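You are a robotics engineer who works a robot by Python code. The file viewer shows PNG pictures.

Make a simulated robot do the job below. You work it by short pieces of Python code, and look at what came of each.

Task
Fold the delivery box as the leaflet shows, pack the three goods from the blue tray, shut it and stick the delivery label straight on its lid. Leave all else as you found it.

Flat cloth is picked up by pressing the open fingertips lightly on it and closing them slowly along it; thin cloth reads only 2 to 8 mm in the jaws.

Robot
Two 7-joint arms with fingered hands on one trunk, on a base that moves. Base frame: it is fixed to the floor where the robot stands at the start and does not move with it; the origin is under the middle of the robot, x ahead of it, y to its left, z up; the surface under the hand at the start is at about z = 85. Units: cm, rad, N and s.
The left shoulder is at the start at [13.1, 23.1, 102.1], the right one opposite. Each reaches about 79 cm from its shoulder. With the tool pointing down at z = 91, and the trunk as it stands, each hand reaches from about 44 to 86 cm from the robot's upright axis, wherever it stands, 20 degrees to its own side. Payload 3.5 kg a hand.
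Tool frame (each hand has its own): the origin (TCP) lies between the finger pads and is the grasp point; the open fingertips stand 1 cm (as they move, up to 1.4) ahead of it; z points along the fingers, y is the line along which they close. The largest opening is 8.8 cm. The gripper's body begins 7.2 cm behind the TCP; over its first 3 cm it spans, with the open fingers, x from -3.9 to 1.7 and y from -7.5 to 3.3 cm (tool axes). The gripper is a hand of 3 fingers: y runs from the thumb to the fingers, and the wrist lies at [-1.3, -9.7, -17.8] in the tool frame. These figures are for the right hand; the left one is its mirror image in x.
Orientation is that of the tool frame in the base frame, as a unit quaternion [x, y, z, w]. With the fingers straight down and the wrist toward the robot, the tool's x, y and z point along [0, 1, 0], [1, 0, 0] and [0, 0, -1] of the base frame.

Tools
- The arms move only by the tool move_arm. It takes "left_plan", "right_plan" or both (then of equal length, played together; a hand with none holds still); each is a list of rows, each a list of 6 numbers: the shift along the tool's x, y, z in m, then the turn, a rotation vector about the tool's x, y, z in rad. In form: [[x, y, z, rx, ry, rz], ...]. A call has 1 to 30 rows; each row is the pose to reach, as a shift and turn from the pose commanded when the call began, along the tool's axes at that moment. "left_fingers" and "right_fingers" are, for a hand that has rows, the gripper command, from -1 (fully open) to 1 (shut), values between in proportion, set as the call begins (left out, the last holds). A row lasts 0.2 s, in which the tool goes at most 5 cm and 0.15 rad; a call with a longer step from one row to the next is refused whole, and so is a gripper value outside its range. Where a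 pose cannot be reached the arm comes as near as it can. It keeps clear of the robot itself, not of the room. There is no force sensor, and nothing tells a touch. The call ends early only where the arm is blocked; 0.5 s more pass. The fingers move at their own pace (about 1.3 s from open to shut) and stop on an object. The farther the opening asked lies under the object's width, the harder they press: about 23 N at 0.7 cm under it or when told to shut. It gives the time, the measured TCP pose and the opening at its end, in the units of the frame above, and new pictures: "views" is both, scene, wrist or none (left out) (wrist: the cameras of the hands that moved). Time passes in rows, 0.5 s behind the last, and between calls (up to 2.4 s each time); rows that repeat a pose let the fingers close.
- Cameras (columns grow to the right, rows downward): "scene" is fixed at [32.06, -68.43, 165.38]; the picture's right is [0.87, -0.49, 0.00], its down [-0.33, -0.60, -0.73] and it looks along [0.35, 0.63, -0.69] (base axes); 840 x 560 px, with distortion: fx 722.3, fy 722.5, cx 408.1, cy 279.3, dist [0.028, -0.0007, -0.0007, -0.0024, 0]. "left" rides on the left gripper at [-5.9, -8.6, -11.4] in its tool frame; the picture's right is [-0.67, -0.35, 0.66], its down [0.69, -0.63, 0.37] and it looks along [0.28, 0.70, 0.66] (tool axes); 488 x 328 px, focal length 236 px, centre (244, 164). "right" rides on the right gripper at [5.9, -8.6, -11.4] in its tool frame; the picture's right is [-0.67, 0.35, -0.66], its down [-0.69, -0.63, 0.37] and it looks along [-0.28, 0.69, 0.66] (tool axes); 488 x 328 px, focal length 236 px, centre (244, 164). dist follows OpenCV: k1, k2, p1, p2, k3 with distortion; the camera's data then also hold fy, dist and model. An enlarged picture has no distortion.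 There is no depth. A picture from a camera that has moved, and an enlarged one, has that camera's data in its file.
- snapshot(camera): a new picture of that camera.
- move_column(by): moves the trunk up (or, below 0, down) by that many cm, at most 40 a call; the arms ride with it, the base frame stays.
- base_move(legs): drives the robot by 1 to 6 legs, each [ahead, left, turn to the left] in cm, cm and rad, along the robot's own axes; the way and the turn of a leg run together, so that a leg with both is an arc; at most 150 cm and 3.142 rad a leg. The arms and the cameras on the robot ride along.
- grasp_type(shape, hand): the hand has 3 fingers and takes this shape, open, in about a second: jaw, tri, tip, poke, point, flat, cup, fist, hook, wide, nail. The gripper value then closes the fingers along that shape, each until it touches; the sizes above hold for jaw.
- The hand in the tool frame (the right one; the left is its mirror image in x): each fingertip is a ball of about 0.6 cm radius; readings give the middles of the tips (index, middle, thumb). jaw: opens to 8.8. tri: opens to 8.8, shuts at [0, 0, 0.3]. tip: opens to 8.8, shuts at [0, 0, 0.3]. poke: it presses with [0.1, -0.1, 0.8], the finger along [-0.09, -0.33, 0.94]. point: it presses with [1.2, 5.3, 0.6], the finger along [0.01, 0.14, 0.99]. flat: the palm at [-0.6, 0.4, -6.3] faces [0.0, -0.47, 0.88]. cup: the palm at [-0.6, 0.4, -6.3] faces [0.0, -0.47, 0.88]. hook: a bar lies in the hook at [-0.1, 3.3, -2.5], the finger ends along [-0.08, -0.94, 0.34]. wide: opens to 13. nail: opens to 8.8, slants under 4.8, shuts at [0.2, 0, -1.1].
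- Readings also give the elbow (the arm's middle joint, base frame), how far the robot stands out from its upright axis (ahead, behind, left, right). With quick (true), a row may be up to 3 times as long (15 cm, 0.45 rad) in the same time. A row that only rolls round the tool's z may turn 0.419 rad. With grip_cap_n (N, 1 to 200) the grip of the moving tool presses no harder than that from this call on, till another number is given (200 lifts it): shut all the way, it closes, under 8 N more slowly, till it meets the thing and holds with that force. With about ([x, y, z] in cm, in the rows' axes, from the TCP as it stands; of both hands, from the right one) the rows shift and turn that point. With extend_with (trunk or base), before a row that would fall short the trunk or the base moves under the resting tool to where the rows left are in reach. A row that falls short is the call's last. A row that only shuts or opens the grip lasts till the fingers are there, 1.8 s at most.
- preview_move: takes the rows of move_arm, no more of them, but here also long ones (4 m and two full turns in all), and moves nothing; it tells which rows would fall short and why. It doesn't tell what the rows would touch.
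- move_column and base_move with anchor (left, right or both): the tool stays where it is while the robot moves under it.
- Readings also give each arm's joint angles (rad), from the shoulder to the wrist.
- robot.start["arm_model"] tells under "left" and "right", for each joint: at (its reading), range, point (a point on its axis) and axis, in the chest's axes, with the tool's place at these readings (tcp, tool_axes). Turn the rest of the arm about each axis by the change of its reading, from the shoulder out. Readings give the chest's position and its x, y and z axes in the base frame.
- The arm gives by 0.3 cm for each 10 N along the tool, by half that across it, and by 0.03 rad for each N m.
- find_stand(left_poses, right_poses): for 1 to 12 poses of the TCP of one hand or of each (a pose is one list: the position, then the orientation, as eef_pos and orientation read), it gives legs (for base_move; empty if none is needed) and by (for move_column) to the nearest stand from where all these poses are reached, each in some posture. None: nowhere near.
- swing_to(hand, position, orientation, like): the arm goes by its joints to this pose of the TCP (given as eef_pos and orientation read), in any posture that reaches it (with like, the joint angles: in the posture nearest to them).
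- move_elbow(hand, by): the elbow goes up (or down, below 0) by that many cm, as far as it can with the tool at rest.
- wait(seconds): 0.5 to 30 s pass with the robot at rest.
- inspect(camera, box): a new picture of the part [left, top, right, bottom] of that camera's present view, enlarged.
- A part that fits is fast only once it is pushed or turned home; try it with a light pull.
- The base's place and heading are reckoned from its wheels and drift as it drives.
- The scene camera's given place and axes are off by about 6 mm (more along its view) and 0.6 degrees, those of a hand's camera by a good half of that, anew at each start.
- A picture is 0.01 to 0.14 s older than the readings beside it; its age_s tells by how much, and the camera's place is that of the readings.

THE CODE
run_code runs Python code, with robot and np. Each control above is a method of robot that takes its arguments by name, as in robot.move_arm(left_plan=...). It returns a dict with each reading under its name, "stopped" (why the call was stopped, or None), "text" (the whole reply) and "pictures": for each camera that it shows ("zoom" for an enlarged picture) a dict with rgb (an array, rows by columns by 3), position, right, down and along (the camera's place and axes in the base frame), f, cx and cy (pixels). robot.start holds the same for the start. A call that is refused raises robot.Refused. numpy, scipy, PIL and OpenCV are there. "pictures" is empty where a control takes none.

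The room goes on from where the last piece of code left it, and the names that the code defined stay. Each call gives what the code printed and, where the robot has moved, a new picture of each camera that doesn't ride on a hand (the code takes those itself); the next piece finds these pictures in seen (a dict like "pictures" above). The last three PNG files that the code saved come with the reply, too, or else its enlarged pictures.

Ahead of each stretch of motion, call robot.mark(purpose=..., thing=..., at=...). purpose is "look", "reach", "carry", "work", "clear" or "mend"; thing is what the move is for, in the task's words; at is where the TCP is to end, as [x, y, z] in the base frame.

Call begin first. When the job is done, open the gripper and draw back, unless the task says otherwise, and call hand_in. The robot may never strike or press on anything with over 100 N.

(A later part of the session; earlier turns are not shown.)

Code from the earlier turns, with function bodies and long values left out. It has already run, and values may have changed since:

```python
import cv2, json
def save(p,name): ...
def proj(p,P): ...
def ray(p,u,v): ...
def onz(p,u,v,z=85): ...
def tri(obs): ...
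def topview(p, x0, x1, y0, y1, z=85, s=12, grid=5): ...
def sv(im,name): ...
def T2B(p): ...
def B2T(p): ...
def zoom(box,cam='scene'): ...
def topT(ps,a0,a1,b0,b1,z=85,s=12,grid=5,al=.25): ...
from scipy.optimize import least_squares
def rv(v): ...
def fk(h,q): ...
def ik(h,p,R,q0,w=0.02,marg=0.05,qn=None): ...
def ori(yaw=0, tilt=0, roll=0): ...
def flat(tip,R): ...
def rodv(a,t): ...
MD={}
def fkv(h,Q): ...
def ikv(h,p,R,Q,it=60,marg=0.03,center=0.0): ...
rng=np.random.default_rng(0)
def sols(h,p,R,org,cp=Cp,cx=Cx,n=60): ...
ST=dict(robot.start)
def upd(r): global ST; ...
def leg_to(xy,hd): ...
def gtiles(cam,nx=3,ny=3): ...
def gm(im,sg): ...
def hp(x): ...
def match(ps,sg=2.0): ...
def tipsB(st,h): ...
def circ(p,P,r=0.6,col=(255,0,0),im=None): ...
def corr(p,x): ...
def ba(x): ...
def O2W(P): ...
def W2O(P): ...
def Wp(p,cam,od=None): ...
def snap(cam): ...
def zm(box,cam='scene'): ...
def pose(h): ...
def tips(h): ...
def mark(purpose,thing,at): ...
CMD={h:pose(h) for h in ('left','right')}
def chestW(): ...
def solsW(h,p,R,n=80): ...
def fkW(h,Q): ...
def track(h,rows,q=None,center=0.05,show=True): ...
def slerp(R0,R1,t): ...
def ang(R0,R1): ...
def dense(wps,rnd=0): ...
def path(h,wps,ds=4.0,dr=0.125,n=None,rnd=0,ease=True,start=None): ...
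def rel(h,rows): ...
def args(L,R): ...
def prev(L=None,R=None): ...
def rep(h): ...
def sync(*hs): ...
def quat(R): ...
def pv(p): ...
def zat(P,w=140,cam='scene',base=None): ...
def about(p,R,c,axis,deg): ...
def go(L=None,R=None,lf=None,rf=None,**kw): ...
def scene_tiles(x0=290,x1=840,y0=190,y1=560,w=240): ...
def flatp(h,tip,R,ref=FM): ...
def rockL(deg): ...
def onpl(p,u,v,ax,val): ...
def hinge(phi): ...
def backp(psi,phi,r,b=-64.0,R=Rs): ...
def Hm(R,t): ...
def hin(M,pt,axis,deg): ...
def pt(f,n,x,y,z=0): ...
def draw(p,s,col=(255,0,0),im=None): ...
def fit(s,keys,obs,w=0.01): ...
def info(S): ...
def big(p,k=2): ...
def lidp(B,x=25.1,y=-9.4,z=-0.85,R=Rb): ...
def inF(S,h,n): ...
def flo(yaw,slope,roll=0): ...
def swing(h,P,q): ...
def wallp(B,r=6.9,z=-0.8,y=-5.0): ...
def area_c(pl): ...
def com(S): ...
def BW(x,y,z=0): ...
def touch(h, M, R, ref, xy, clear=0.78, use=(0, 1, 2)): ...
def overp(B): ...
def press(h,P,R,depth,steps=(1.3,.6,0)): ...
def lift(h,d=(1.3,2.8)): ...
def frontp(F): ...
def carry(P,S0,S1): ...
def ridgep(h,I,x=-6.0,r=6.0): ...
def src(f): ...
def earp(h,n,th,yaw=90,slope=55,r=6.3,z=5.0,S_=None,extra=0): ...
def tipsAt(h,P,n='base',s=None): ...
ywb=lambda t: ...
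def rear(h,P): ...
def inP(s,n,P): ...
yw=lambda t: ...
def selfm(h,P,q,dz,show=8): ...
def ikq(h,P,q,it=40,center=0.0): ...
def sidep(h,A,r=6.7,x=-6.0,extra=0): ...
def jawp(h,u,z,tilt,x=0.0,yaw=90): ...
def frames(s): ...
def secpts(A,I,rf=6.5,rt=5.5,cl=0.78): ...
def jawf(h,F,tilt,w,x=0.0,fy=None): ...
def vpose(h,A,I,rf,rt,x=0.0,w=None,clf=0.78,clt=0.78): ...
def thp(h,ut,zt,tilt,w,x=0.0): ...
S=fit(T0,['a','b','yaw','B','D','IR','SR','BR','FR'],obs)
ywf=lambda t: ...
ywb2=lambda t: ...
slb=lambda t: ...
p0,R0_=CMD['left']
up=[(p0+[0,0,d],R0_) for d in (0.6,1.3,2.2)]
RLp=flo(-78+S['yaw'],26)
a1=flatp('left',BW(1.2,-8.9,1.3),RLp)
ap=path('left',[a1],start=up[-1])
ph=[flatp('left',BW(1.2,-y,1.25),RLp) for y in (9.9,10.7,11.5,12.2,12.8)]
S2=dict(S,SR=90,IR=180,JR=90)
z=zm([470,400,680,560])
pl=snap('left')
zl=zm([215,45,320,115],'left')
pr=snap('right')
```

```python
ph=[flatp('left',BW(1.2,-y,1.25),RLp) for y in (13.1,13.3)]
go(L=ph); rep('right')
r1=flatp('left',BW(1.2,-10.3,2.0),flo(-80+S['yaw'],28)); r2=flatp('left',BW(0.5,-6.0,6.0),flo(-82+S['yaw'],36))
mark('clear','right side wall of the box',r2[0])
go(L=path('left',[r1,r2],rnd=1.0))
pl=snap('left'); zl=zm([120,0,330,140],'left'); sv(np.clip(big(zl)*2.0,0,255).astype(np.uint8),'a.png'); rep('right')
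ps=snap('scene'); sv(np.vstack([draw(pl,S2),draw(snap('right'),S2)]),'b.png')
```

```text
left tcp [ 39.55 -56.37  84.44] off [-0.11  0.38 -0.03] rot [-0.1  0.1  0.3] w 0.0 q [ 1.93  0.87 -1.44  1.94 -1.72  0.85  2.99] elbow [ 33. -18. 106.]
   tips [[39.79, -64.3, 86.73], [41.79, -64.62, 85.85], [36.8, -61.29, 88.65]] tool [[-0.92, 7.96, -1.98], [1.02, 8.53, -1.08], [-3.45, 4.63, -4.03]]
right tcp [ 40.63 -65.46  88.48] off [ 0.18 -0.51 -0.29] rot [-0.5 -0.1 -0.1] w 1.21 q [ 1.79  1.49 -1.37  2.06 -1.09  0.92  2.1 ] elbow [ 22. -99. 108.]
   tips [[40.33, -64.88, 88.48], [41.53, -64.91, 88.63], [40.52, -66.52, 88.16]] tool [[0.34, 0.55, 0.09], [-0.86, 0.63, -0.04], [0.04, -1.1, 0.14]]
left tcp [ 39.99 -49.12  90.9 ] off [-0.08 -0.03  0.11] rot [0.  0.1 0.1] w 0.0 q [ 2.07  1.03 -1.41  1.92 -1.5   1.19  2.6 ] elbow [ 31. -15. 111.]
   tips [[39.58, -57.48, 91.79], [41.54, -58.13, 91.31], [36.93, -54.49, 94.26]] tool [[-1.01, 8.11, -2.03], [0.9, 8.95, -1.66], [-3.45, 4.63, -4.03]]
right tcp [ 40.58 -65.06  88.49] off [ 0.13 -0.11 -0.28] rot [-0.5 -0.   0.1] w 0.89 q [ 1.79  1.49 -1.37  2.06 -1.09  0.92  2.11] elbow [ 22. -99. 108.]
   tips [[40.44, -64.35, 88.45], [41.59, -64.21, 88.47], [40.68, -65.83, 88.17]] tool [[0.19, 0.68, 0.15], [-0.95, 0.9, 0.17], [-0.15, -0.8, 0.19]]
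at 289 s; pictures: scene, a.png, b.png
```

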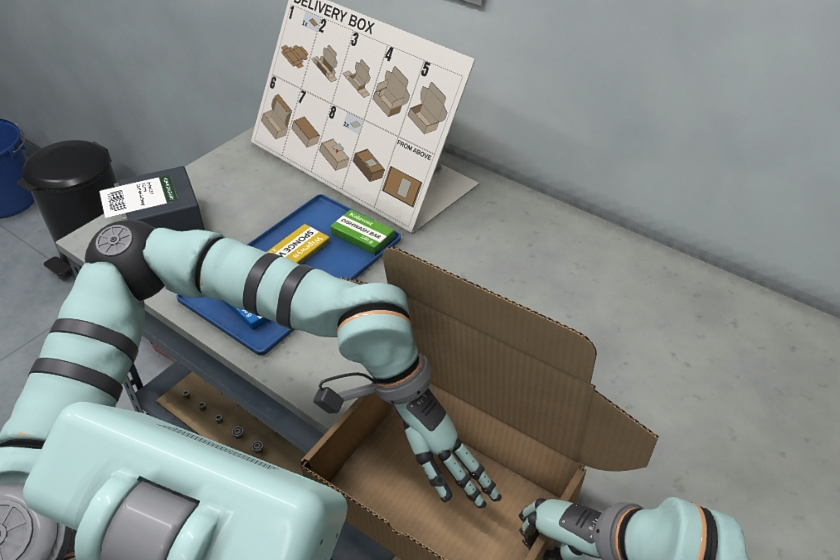

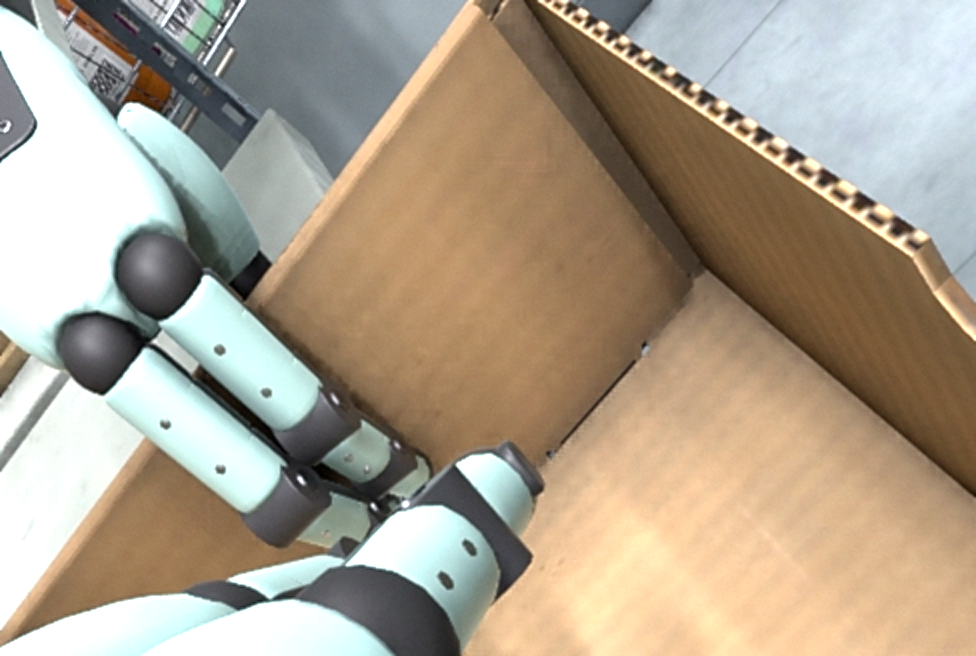

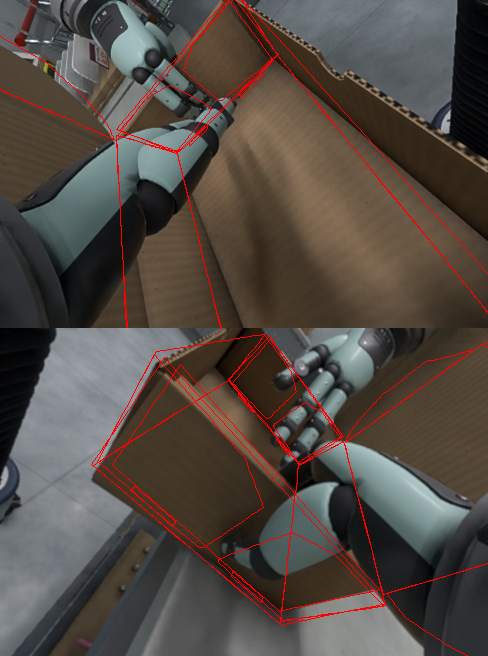

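```python
pr=snap('right'); z=zm([280,420,385,490]); z2=zm([530,380,680,490])
S.update(SR=90,IR=180,JR=90,FR=90,BR=90,D=14,B=86,F=87)
T0=dict(S,a=39.8,b=-52,yaw=3)
sv(draw(z,T0),'a.png'); sv(draw(z2,T0),'b.png'); sv(np.vstack([draw(pl,T0),draw(pr,T0)]),'c.png')
```

```text
at 289 s; pictures: a.png, b.png, c.png
```

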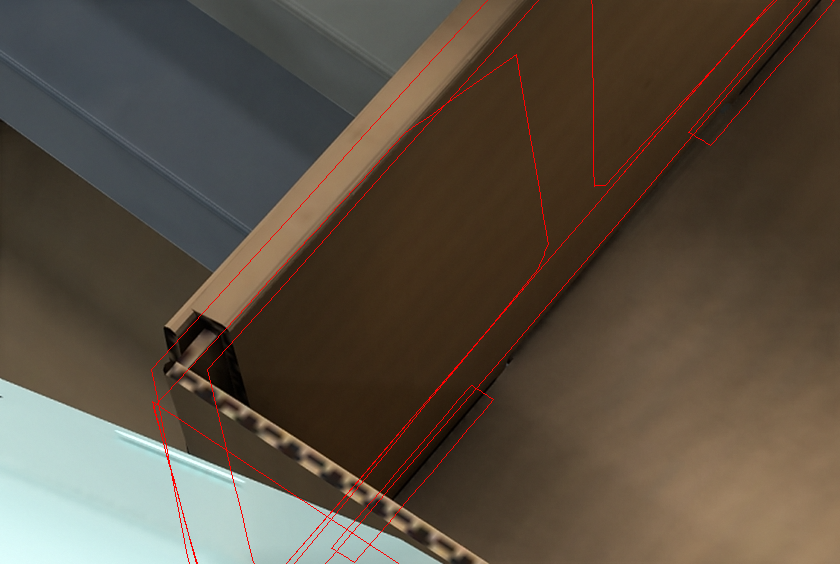

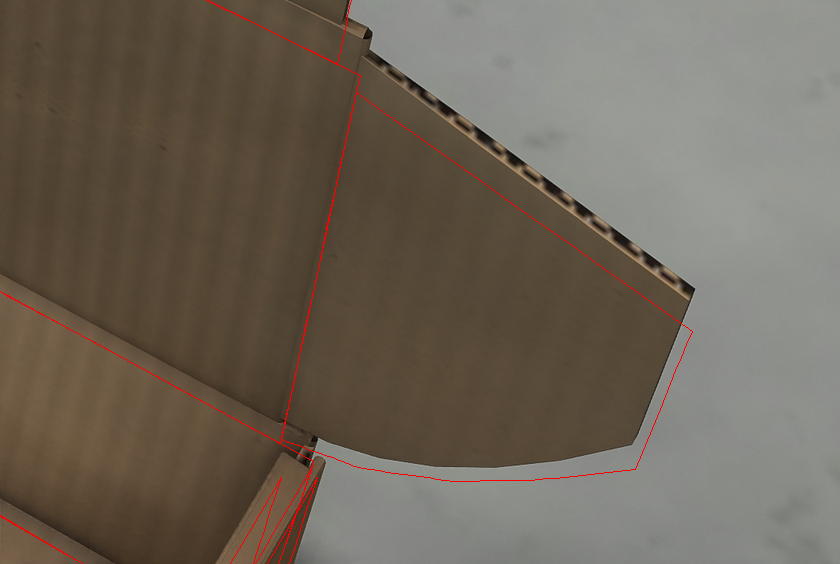

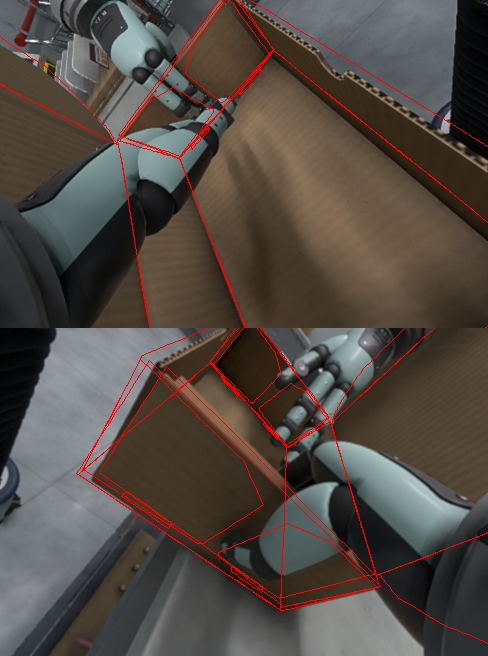

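```python
obs=[(z,'SL',-8.8,21.65,168,329),(z,'F',-16.57,13.35,175,368),(z,'base',-2.85,12.78,510,362),(z2,'DR',30.3,-19.55,692,294),(z2,'SR',8.8,-21.65,319,459),(z2,'BR',16.4,-13.35,313,441),(z2,'DR',23.9,-19.55,633,443)]
S=fit(T0,['a','b','yaw','B','D','F'],obs)
S1=dict(S,a=50.6,b=-50.5,yaw=0)
e=carry((CMD['right'][0]+[0,0,-0.3],CMD['right'][1]),S,S1)
# left hand: up out of the box, then toward the tray
l1=flatp('left',BW(-1.5,-3.0,11.5),flo(-84,40))
hov=(np.array([44.0,-26.0,101.0]),ori(-70,0))
Lr=path('left',[l1,hov],rnd=2.5,ds=4.3)
Rr=[CMD['right']]*2+path('right',[e],n=len(Lr)-2)
for l,r in zip(Lr,Rr): print(tipsAt('left',l)[1],inP(S,'base',rear('left',l)['wrist']),np.round(r[0],1))
track('left',Lr,show=3); track('right',Rr,show=3); prev(Lr,Rr)
```

```text
{'a': 40.39, 'b': -51.75, 'yaw': 2.92, 'B': 86.23, 'D': 13.08, 'F': 86.99} res mm [0.2 1.3 0.8 1.  1.2 0.6 1. ]
[ 0.1 -5.3  7.8] [ 0.  10.5 26.7] [ 40.5 -64.9  88.8]
[-1.  -3.3 10.8] [-1.4 11.9 30.2] [ 40.5 -64.9  88.8]
[ 0.2  0.3 12.5] [-1.  15.8 31.6] [ 41.6 -64.8  88.7]
[ 2.   4.1 13.7] [ 0.  20.3 32.1] [ 43.5 -64.5  88.7]
[ 3.9  7.9 14.8] [ 1.  24.7 32.6] [ 45.4 -64.3  88.6]
[ 5.8 11.8 15.9] [ 2.  29.1 33.1] [ 47.3 -64.   88.6]
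[ 7.7 15.7 17.1] [ 2.9 33.5 33.5] [ 49.2 -63.8  88.5]
[ 8.4 17.2 17.5] [ 3.3 35.2 33.6] [ 50.  -63.7  88.5]
0 [ 2.1   1.06 -1.4   1.94 -1.48  1.24  2.6 ] err 0.00 elbow [ 30. -14. 112.] wrist [ 40. -41. 112.]
3 [ 2.12  1.36 -1.33  1.96 -1.4   1.4   2.43] err 0.00 elbow [ 24.  -8. 113.] wrist [ 39. -32. 117.]
6 [ 2.02  1.61 -1.3   1.79 -1.29  1.48  2.12] err 0.00 elbow [ 18.  -3. 112.] wrist [ 42. -18. 119.]
7 [ 2.    1.63 -1.29  1.75 -1.28  1.5   2.08] err 0.00 elbow [ 18.  -3. 112.] wrist [ 42. -16. 119.]
0 [ 1.78  1.47 -1.37  2.05 -1.09  0.91  2.11] err 0.00 elbow [ 22. -99. 108.] wrist [ 41. -78. 105.]
3 [ 1.79  1.4  -1.37  1.92 -1.09  0.94  2.07] err 0.00 elbow [ 24. -98. 107.] wrist [ 44. -77. 105.]
6 [ 1.8   1.25 -1.38  1.68 -1.09  1.02  1.99] err 0.00 elbow [ 27. -95. 106.] wrist [ 49. -76. 104.]
7 [ 1.8   1.23 -1.38  1.64 -1.09  1.03  1.98] err 0.00 elbow [ 28. -95. 106.] wrist [ 50. -76. 104.]
every row is in reach
left fingertips at the last pose, as now bent (base frame): [[55.8, -12.8, 103.1], [57.9, -12.2, 102.7], [51.8, -12.0, 105.0]]
right fingertips at the last pose, as now bent (base frame): [[70.7, -38.1, 88.3], [71.7, -37.6, 88.3], [71.5, -39.4, 88.1]]
at 289 s; pictures: scene
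```

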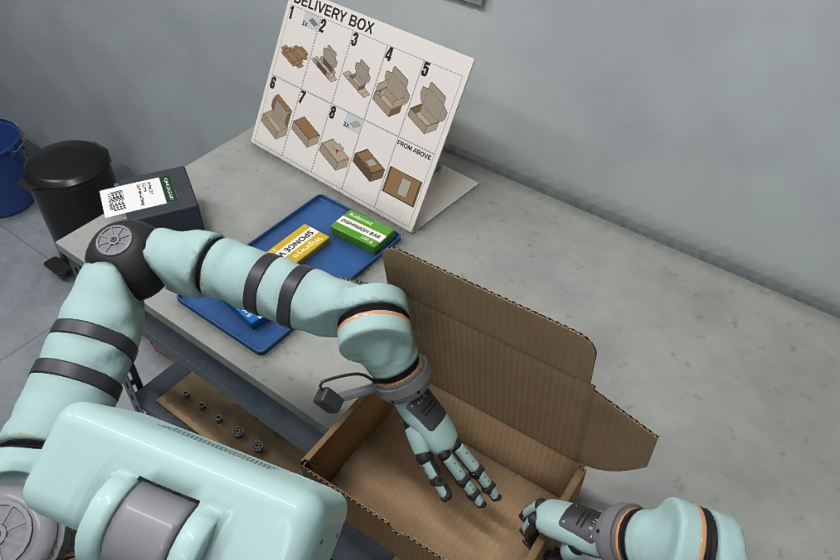

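```python
mark('carry','delivery box',e[0])
go(L=Lr,R=Rr)
S=dict(S1)
ps=snap('scene'); sv(draw(ps,S),'a.png')
zg=zm([190,190,410,350]); save(zg,'b.png')
```

```text
left tcp [ 44.07 -25.86 101.14] off [0.07 0.14 0.14] rot [-0.1  0.  -0.1] w 0.0 q [ 2.09  1.64 -1.36  1.75 -1.26  1.5   2.08] elbow [ 17.  -3. 112.]
   tips [[45.97, -33.95, 103.28], [47.87, -33.61, 102.42], [42.4, -31.38, 105.18]] tool [[-0.97, 8.25, -2.12], [0.93, 8.58, -1.26], [-3.45, 4.63, -4.03]]
right tcp [ 50.09 -63.75  88.32] off [ 0.09 -0.07 -0.15] rot [-0.1 -0.2  0.2] w 0.77 q [ 1.84  1.25 -1.41  1.65 -1.06  1.02  1.97] elbow [ 28. -95. 106.]
   tips [[49.56, -62.99, 88.32], [51.26, -63.0, 88.33], [50.07, -64.58, 88.09]] tool [[0.62, 0.69, 0.12], [-1.07, 0.87, 0.15], [-0.08, -0.85, 0.08]]
at 292 s; pictures: scene, a.png, b.png
```

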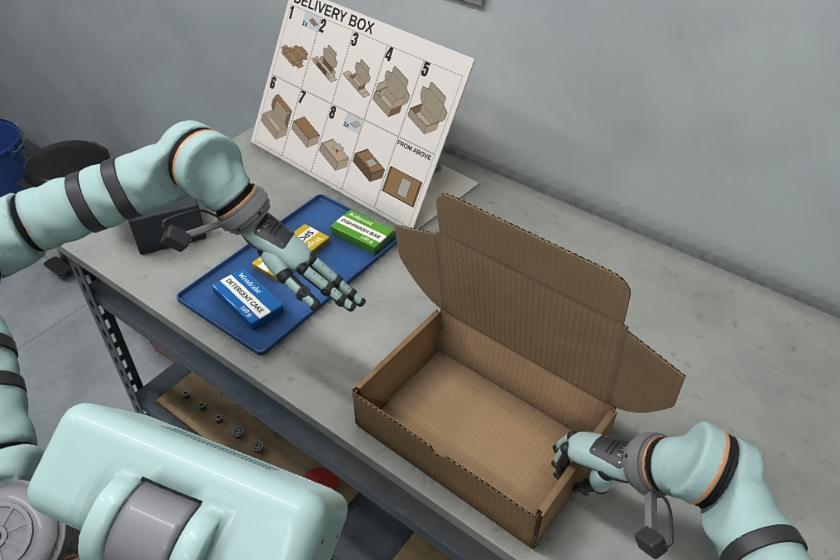

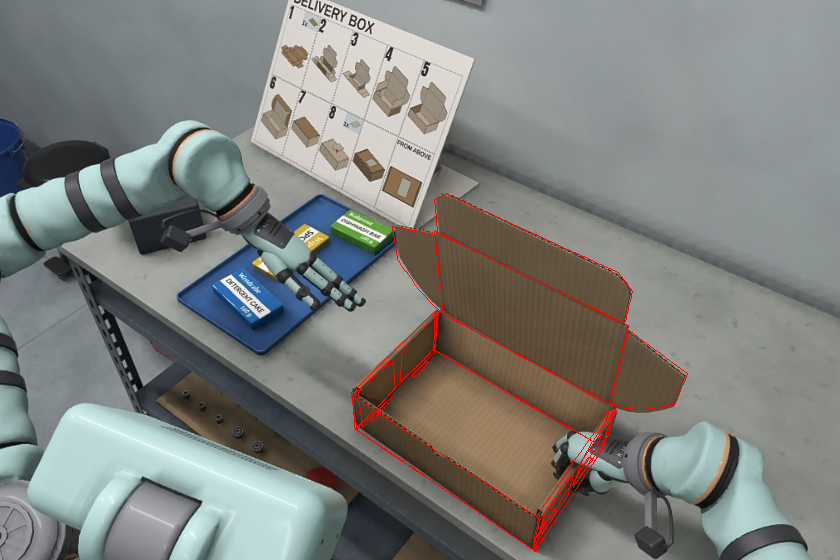

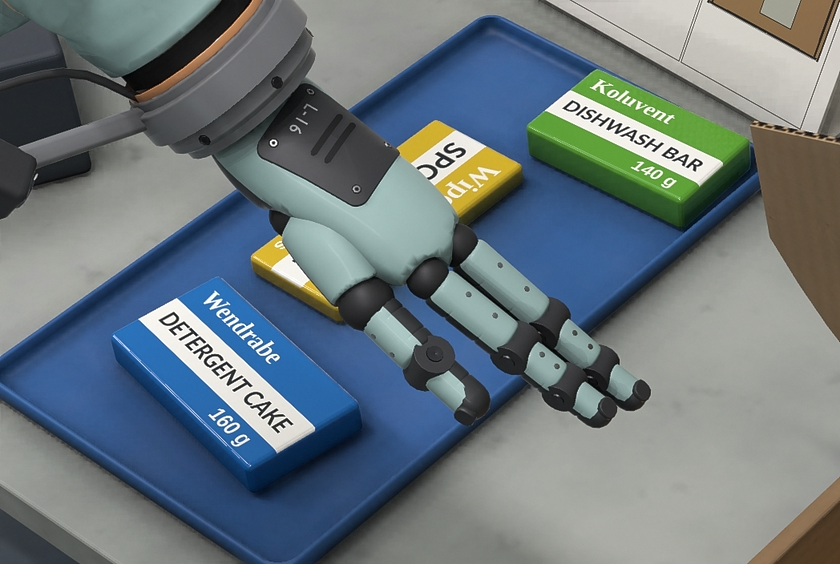

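```python
zb=zm([200,262,305,332]); zg2=zm([315,190,420,260]); zy=zm([240,215,345,285])
save(zb,'a.png'); save(zg2,'b.png'); save(zy,'c.png')
```

```text
at 292 s; pictures: a.png, b.png, c.png
```

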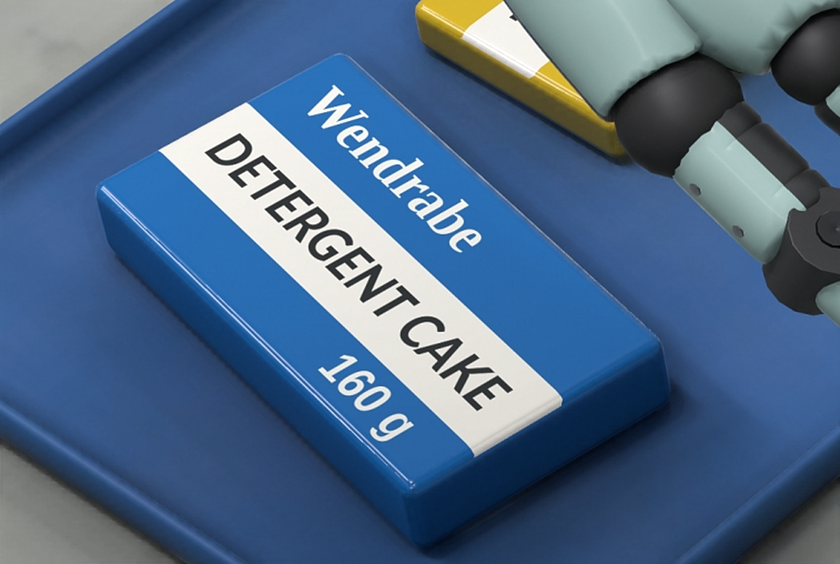

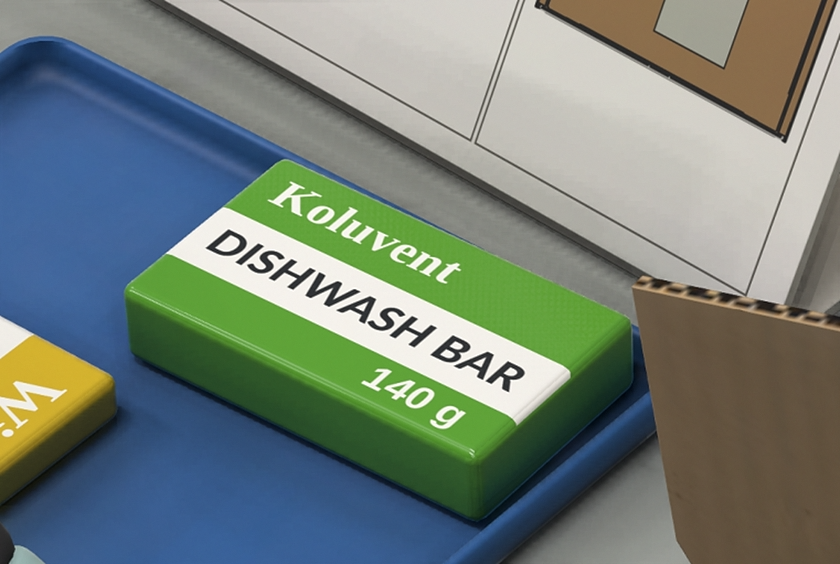

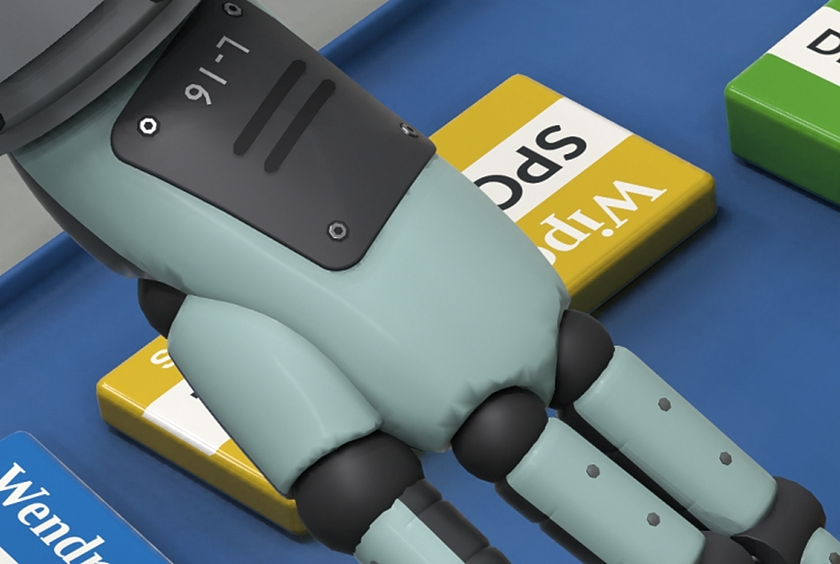

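```python
def blk(g,i,j,k):
    c,s=np.cos(np.radians(g[2])),np.sin(np.radians(g[2])); x,y=i*g[3]/2,j*g[4]/2
    return np.array([g[0]+c*x-s*y,g[1]+s*x+c*y,85.3+k*g[5]])
def fitb(g0,obs):
    def res(g): return np.concatenate([proj(p,blk(g,*ijk))-[u,v] for p,ijk,u,v in obs])
    so=least_squares(res,np.array(g0,float)); print(np.round(so.x,2),np.round(np.abs(so.fun).max(),1)); return so.x
# g = a, b, angle of the block's first axis from +a, size along it, size across, height
GB=fitb([49,-8,-15,6,10,2.3],[(zb,(1,1,1),340,49),(zb,(1,-1,1),666,342),(zb,(-1,-1,1),413,494),(zb,(-1,1,1),93,188),(zb,(-1,-1,0),420,554),(zb,(1,-1,0),671,402),(zb,(-1,1,0),105,250)])
GG=fitb([73,-12,0,5.3,9.5,2.5],[(zg2,(1,1,1),283,155),(zg2,(1,-1,1),635,318),(zg2,(-1,-1,1),476,462),(zg2,(-1,1,1),122,291),(zg2,(-1,-1,0),479,524),(zg2,(1,-1,0),634,388),(zg2,(-1,1,0),131,357)])
GY=fitb([61,-6,0,12.5,5.7,1.5],[(zy,(1,1,1),518,71),(zy,(1,-1,1),716,177),(zy,(-1,1,1),94,382),(zy,(-1,-1,0),304,541),(zy,(1,-1,0),719,216),(zy,(-1,1,0),99,423)])
print('leaflet foot',onz(zg2,190,22,85),onz(zg2,630,275,85),'tray rim',onz(zg2,100,57,86.2),onz(zg2,270,150,86.2),onz(zg2,560,497,86.2))
zl=zm([230,0,500,240]); save(zl,'a.png')
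```

```text
[49.54 -8.62 -9.67  5.7  10.9   1.65] 3.3
[ 72.37 -12.46   2.25   5.49   9.4    1.85] 2.8
[61.66 -6.2   0.14 12.4   5.71  1.09] 2.2
leaflet foot [79.386 -0.813 85.   ] [ 78.414 -14.449  85.   ] tray rim [76.036 -1.186 86.2  ] [75.827 -6.405 86.2  ] [ 70.783 -18.659  86.2  ]
at 292 s; pictures: a.png
```

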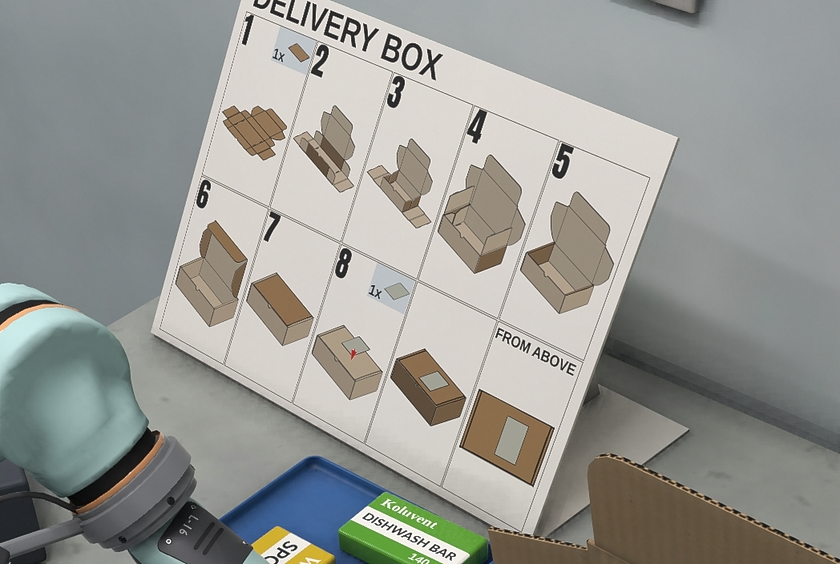

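```python
q0=np.array(ST['left_joint angles'])
def chk(name,P,q=q0,h='left',start=None):
    rows=path(h,[P],start=start); o=track(h,rows,q=q,show=False); print(name,np.round(o[-1][0],2),'err %.2f'%o[-1][1],'max err %.2f'%max(x[1] for x in o),'elbow',np.round(o[-1][2][3]),'wrist',np.round(o[-1][2][5])); return o[-1][0]
chk('blue -10',(np.array([49.5,-8.6,86.5]),ori(-9.7,0)))
chk('blue -10 tilt 6',(np.array([49.5,-8.6,86.5]),ori(-9.7,6)))
chk('blue -190',(np.array([49.5,-8.6,86.5]),ori(-189.7,0)))
chk('yellow',(np.array([61.7,-6.2,86.3]),ori(-90,0)))
for t in (0,6,12): chk('green %d'%t,(np.array([72.9,-12.5,87]),ori(2,t)))
for y in (-7.3,0,7.3): chk('box %g'%y,(BW(0,y,1.3),ori(-90,0)))
print(ST['chest position'],ST['trunk travel left (down, up)'])
```

```text
blue -10 [ 0.68  1.54 -0.12  1.72 -2.07  1.33  2.96] err 0.00 max err 0.46 elbow [13.  1. 99.] wrist [ 40.  -6. 104.]
blue -10 tilt 6 [ 0.51  1.63 -0.06  1.79 -1.95  1.06  2.97] err 2.37 max err 2.37 elbow [ 11.   2. 101.] wrist [ 38.  -5. 103.]
blue -190 [ 2.12  1.02 -2.26  0.8  -1.92  2.55 -1.23] err 0.00 max err 0.00 elbow [ 31. -14. 109.] wrist [ 59. -11. 104.]
yellow [ 1.85  1.17 -1.54  0.55 -1.22  1.87  0.77] err 7.59 max err 7.59 elbow [ 29. -10. 106.] wrist [ 56.  -1. 107.]
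green 0 [ 1.86  0.73 -1.54  0.1  -1.47  1.15  2.58] err 1.60 max err 1.60 elbow [ 35. -21. 102.] wrist [ 62. -12. 104.]
green 6 [ 1.83  0.89 -1.44  0.43 -1.61  0.97  2.83] err 0.00 max err 0.00 elbow [ 33. -17. 103.] wrist [ 61. -12. 104.]
green 12 [ 1.57  0.94 -0.75  0.72 -2.29  1.04  2.97] err 0.00 max err 0.00 elbow [ 31. -13.  99.] wrist [ 60. -12. 102.]
box -7.3 [ 1.97  0.64 -1.41  1.27 -1.36  1.15  2.18] err 0.00 max err 0.00 elbow [ 35. -25. 105.] wrist [ 52. -48. 104.]
box 0 [ 1.92  0.84 -1.4   1.42 -1.33  1.18  2.1 ] err 0.00 max err 0.00 elbow [ 34. -19. 105.] wrist [ 52. -41. 104.]
box 7.3 [ 1.87  1.02 -1.4   1.49 -1.29  1.23  1.96] err 0.00 max err 0.00 elbow [ 31. -14. 105.] wrist [ 52. -34. 104.]
[19.88, -47.02, 100.47] [-9.8, 35.6]
at 292 s; pictures: none, as the robot has not moved
```

```python
def allsol(h,P,shift=(0,0,0),n=160):
    cp,cx=chestW(); m=MD[h]; Q=rng.uniform(m['rg'][:,0],m['rg'][:,1],(n,7)); Q[:,0]=rng.uniform(0.8,2.6,n); Q[:,1]=rng.uniform(0.3,1.8,n); Q[:,2]=rng.uniform(-2.0,-0.5,n)
    Q,e,pts=ikv(h,cx.T@(np.array(P[0])-np.array(shift)-cp),cx.T@P[1],Q,center=0.3)
    mg=np.minimum(Q-m['rg'][:,0],m['rg'][:,1]-Q).min(1); el=pts[:,3]@cx.T+cp+np.array(shift); out={}
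    for s6 in (1,-1):
        for s7 in (1,-1):
            ok=(e<0.1)&(np.sign(Q[:,5])==s6)&(np.sign(Q[:,6])==s7)&(el[:,2]>95)&(Q[:,0]>0.7)
            if ok.any(): i=np.where(ok)[0][np.argmax(mg[ok])]; out[(s6,s7)]=(mg[i],Q[i],el[i])
    return out
def shows(n,h,P,sh):
    print(' ',n); 
    for k,(mg,q,el) in allsol(h,P,sh).items(): print('     ',k,'%.2f'%mg,np.round(q,2),np.round(el))
for sh in ((0,12,0),(5,12,0)):
    print('shift',sh)
    for n,P in (('blue',([49.5,-8.6,86.5],ori(-9.7,0))),('green',([72.6,-12.5,87],ori(2,0))),('yellow-90',([61.7,-6.2,86.3],ori(-90,0))),('yellow+90',([61.7,-6.2,86.3],ori(90,0))),('boxR',([50.6,-45.8,86.4],ori(-90,0))),('boxL',([50.6,-31.2,96.4],ori(-90,0)))):
        shows(n,'left',P,sh)
```

```text
shift (0, 12, 0)
  blue
      (1, 1) 0.16 [ 2.1  -0.24  1.81  2.    1.54  1.95  1.04] [ 31. -33. 102.]
      (1, -1) 0.33 [ 1.94  1.66 -1.63  2.   -2.03  0.99 -2.67] [ 17.  10. 109.]
      (-1, 1) 0.55 [ 0.96  1.36 -0.32  1.97  1.65 -1.58  1.04] [18. 11. 96.]
      (-1, -1) 0.16 [ 2.08 -0.25  1.8   2.   -0.32 -1.96 -0.82] [ 31. -33. 101.]
  green
      (1, 1) 0.54 [1.91 0.21 1.51 0.58 1.72 1.32 2.41] [ 35. -19. 101.]
      (-1, 1) 0.54 [ 1.87  0.22  1.33  0.58 -0.5  -1.37  0.06] [ 35. -19. 100.]
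  yellow-90
  yellow+90
      (1, -1) 0.52 [ 2.13  0.82 -2.05  0.91 -2.14  1.92 -1.76] [ 33.  -8. 109.]
      (-1, 1) 0.42 [ 1.75  0.02  1.08  0.91 -0.82 -2.03  1.74] [ 34. -24.  96.]
  boxR
      (1, 1) 0.88 [ 2.09  0.64 -1.61  1.27 -1.11  1.03  2.13] [ 35. -13. 108.]
      (-1, -1) 0.84 [ 1.63  0.45 -0.76  1.26  2.02 -1.65 -0.04] [ 35. -15.  95.]
  boxL
      (1, 1) 1.04 [ 1.91  0.99 -1.12  1.4  -1.49  1.58  1.96] [ 32.  -3. 107.]
      (-1, 1) 0.44 [ 1.67  0.82 -0.65  1.39  2.42 -1.93  0.02] [ 33.  -5. 100.]
      (-1, -1) 0.43 [ 1.68  0.83 -0.68  1.39  2.43 -1.91 -0.  ] [ 33.  -4. 101.]
shift (5, 12, 0)
  blue
      (1, 1) 0.15 [ 2.23 -0.25  1.94  2.19  1.48  1.94  0.86] [ 35. -34. 105.]
      (1, -1) 0.33 [ 1.31  1.77 -0.91  2.18 -2.11  1.12 -2.67] [ 18.  12. 107.]
      (-1, 1) 0.36 [ 0.73  1.42 -0.11  2.15  1.69 -1.6   1.12] [20. 12. 96.]
      (-1, -1) 0.14 [ 2.21 -0.26  1.92  2.19 -0.38 -1.97 -1.  ] [ 35. -34. 104.]
  green
      (1, 1) 0.38 [ 1.81 -0.02  1.32  1.11  1.84  1.62  2.11] [ 39. -25.  97.]
      (1, -1) 0.23 [ 2.04  1.03 -1.79  1.11 -1.79  0.98 -2.77] [ 36.  -2. 109.]
      (-1, 1) 1.07 [ 1.88  1.04 -1.45  1.11  1.72 -1.15  0.93] [ 36.  -1. 105.]
      (-1, -1) 0.39 [ 1.78 -0.02  1.25  1.11 -0.28 -1.65 -0.03] [ 39. -25.  96.]
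  yellow-90
      (1, 1) 0.76 [ 1.8   1.14 -1.47  0.79 -1.29  1.85  1.  ] [ 34.   2. 104.]
      (-1, -1) 0.39 [ 2.06  0.43  2.14  0.79 -0.45 -2.47 -1.29] [ 40. -14. 106.]
  yellow+90
      (1, -1) 0.52 [ 2.21  0.99 -2.05  1.29 -2.19  1.95 -1.58] [ 36.  -4. 112.]
      (-1, 1) 0.20 [ 1.81 -0.2   1.34  1.3  -1.16 -1.82  1.44] [ 37. -30.  95.]
      (-1, -1) 0.03 [ 1.67  0.99 -1.07  1.29  2.22 -2.82 -2.97] [ 36.  -1. 101.]
  boxR
      (1, 1) 0.73 [ 2.23  0.72 -1.79  1.54 -0.94  0.79  2.27] [ 38. -12. 112.]
      (-1, 1) 0.85 [ 1.61  0.55 -0.84  1.53  2.01 -1.56  0.11] [ 40. -12.  95.]
      (-1, -1) 0.11 [ 2.64  0.46 -2.46  1.53 -2.49 -0.7  -1.35] [ 34. -21. 121.]
  boxL
      (1, 1) 0.86 [ 1.81  1.07 -0.98  1.65 -1.55  1.57  2.14] [ 35.   0. 105.]
      (-1, 1) 0.45 [ 1.53  0.78 -0.44  1.64  2.41 -2.09  0.29] [38. -4. 96.]
      (-1, -1) 0.39 [ 1.73  1.02 -0.84  1.65  2.48 -1.66 -0.  ] [ 36.  -0. 103.]
at 292 s; pictures: none, as the robot has not moved
```

```python
upd(robot.grasp_type(shape='jaw',hand='left'))
Rg=ori(GG[2],5.5)
hov=(np.array([70.3,-12.5,92.0]),Rg)
Lr=path('left',[(np.array([62,-16,97.0]),ori(-22,4)),hov],rnd=3)
p0,R0_=CMD['right']
Rr=[CMD['right']]*2+path('right',[(p0+[0,-0.3,7.2],R0_),(p0+[-2,-9,10],R0_)],rnd=1.5,n=len(Lr)-2)
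track('left',Lr,show=3); prev(Lr,Rr)
```

```text
0 [ 2.07  1.61 -1.37  1.7  -1.29  1.47  2.12] err 0.00 elbow [ 18.  -3. 111.] wrist [ 43. -16. 118.]
3 [ 2.    1.54 -1.38  1.51 -1.4   1.32  2.35] err 0.00 elbow [ 20.  -4. 110.] wrist [ 47. -13. 116.]
6 [ 1.96  1.41 -1.41  1.26 -1.53  1.2   2.61] err 0.00 elbow [ 23.  -6. 110.] wrist [ 51. -11. 115.]
9 [ 1.92  1.22 -1.44  0.97 -1.69  1.09  2.91] err 0.00 elbow [ 28.  -9. 108.] wrist [ 56. -11. 111.]
11 [ 1.79  1.06 -1.15  0.75 -2.02  1.17  2.97] err 0.00 elbow [ 31. -12. 104.] wrist [ 59. -12. 109.]
every row is in reach
left fingertips at the last pose, as now bent (base frame): [[74.9, 18.1, 92.3], [74.6, 19.5, 92.1], [66.5, 13.9, 91.3]]
right fingertips at the last pose, as now bent (base frame): [[72.0, -47.1, 98.3], [73.5, -46.6, 98.3], [73.0, -48.5, 98.1]]
at 292 s; pictures: scene
```

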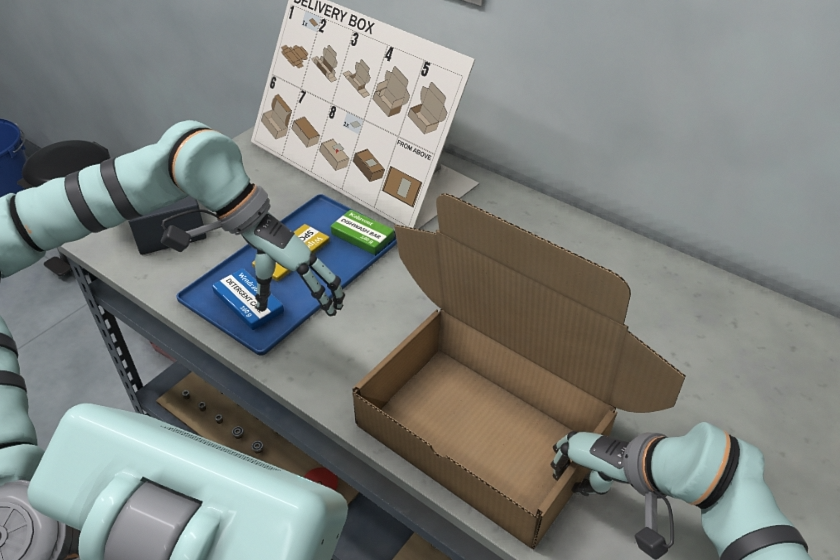

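```python
Rg=ori(-1,5.5)
hov=(np.array([70.3,-12.5,92.0]),Rg)
Lr=path('left',[(np.array([62,-16,97.0]),ori(-24,4)),hov],rnd=3)
Rr=[CMD['right']]*3+path('right',[(p0+[0,-0.2,7.2],R0_),(p0+[-2,-9,10],R0_)],rnd=1.0,n=len(Lr)-3)
mark('reach','dishwash bar',[71.4,-12.5,86.8])
go(L=Lr,R=Rr,lf=-1,rf=0.1)
pl=snap('left'); ps=snap('scene')
def drawb(p,g,im=None,col=(255,0,0)):
    im=p['rgb'].copy() if im is None else im
    for k in (0,1):
        P=[blk(g,i,j,k) for i,j in ((1,1),(1,-1),(-1,-1),(-1,1))]
        for A,B_ in zip(P,P[1:]+P[:1]):
            a,b=proj(p,A),proj(p,B_); cv2.line(im,tuple(int(round(x)) for x in a),tuple(int(round(x)) for x in b),col,1)
    return im
sv(big(drawb(pl,GY,drawb(pl,GG))),'a.png'); sv(draw(ps,S),'b.png')
```

```text
left tcp [ 70.55 -12.45  92.26] off [0.25 0.05 0.26] rot [-0.1  0.3 -0.1] w 8.72 q [ 1.93  1.09 -1.53  0.74 -1.63  1.03  2.92] elbow [ 30. -12. 108.]
   tips [[75.14, -13.08, 92.46], [75.52, -11.63, 92.4], [65.46, -12.31, 91.77]] tool [[-0.53, 4.6, 0.22], [0.92, 4.95, 0.31], [0.04, -5.11, 0.03]]
right tcp [ 47.85 -72.65  98.36] off [-0.15  0.04 -0.11] rot [-0.1 -0.1  0.2] w 3.93 q [ 1.95  1.48 -1.35  1.61 -1.04  1.39  1.79] elbow [ 22. -98. 110.]
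   tips [[47.66, -70.02, 98.47], [49.26, -70.19, 98.54], [47.52, -75.2, 97.74]] tool [[0.5, 2.57, 0.34], [-1.11, 2.6, 0.28], [0.03, -2.64, 0.17]]
at 296 s; pictures: scene, a.png, b.png
```

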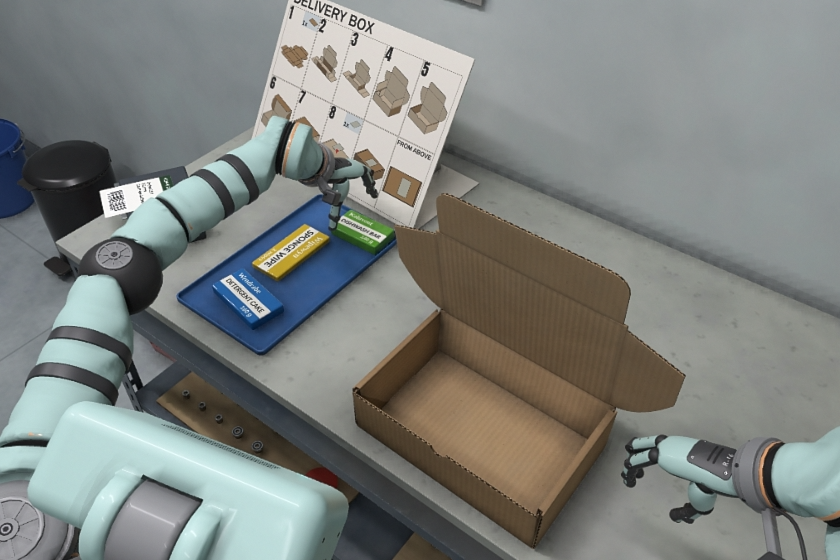

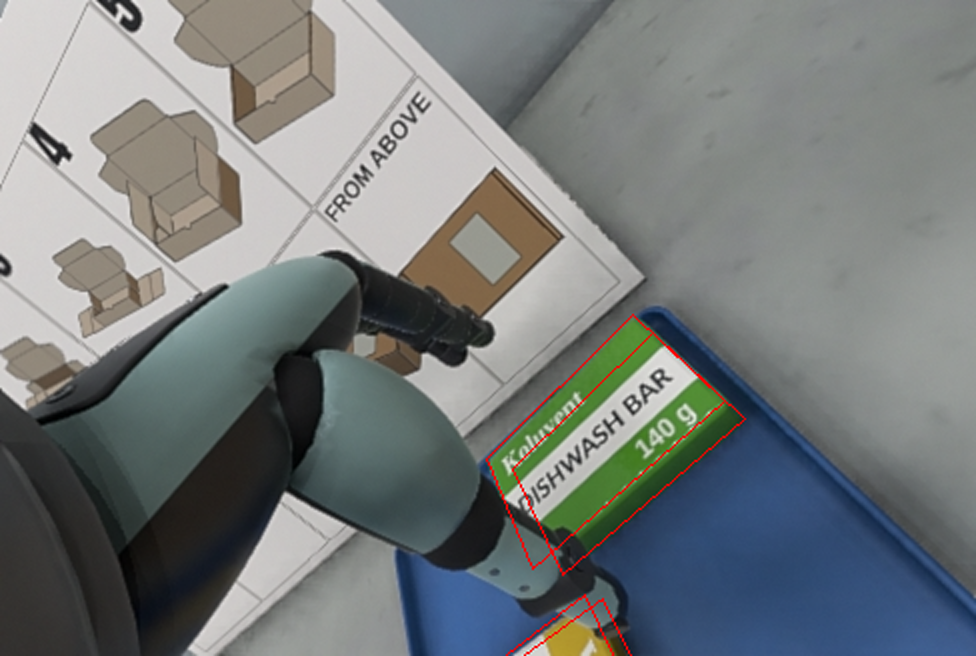

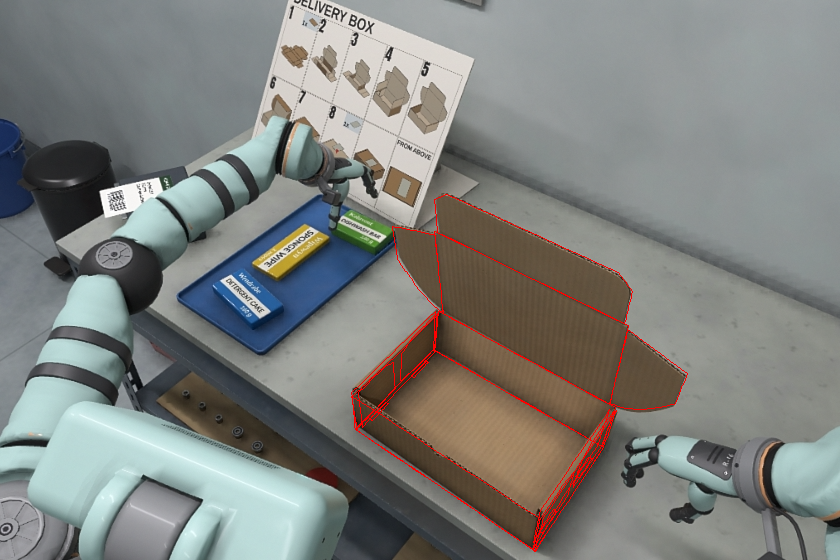

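```python
g0=(np.array([71.5,-12.5,86.75]),Rg)
Lr=path('left',[(np.array([71.5,-12.5,89.0]),Rg),g0],ds=2.5,rnd=1)
go(L=Lr)
pl=snap('left'); zl=zm([210,130,420,290],'left'); sv(big(drawb(zl,GG)),'a.png'); z=zm([315,190,420,260]); save(z,'b.png')
```

```text
left tcp [ 71.4  -12.52  86.79] off [-0.1  -0.02  0.04] rot [-0.1  0.4 -0.1] w 8.72 q [ 1.82  1.03 -1.5   0.69 -1.6   0.93  2.92] elbow [ 31. -13. 104.]
   tips [[75.99, -13.14, 86.98], [76.38, -11.7, 86.92], [66.32, -12.38, 86.31]] tool [[-0.53, 4.6, 0.22], [0.92, 4.95, 0.31], [0.04, -5.11, 0.03]]
at 297 s; pictures: scene, a.png, b.png
```

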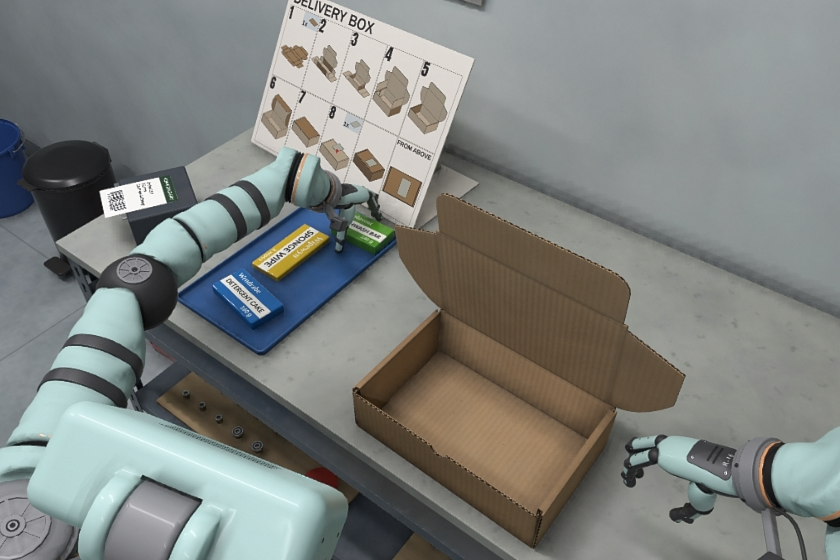

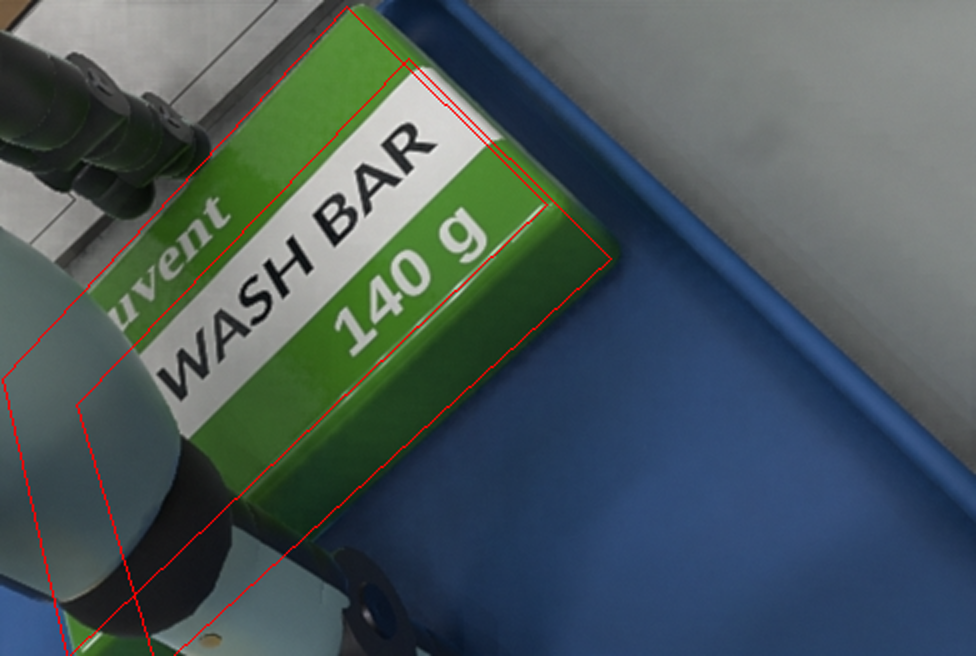

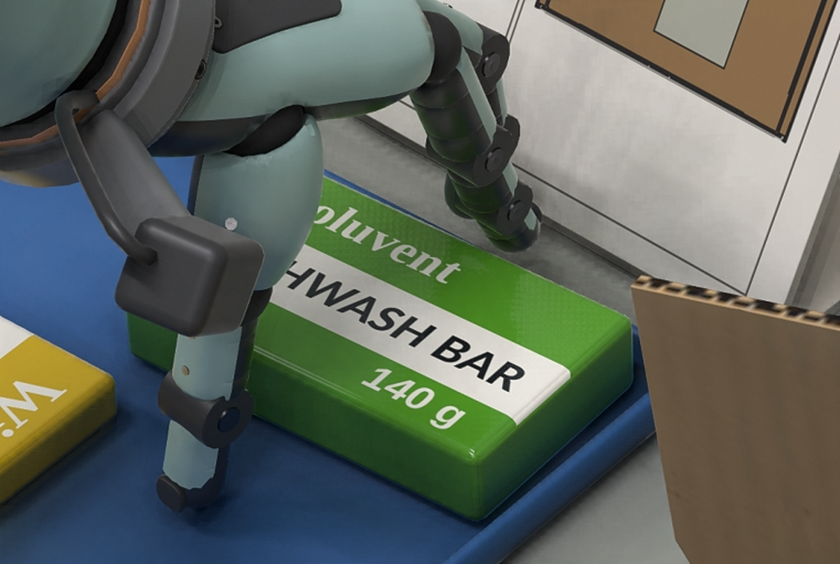

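```python
p=snap('scene'); sv(cv2.resize(draw(p,S),None,fx=2,fy=2,interpolation=cv2.INTER_CUBIC),'a.png')
z=zat(BW(0,0,8),w=330); sv(draw(z,S),'b.png')
l=snap('left'); sv(cv2.resize(l['rgb'],None,fx=2,fy=2,interpolation=cv2.INTER_CUBIC),'c.png')
print(z['rgb'].shape)
```

```text
(564, 840, 3)
at 297 s; pictures: a.png, b.png, c.png
```

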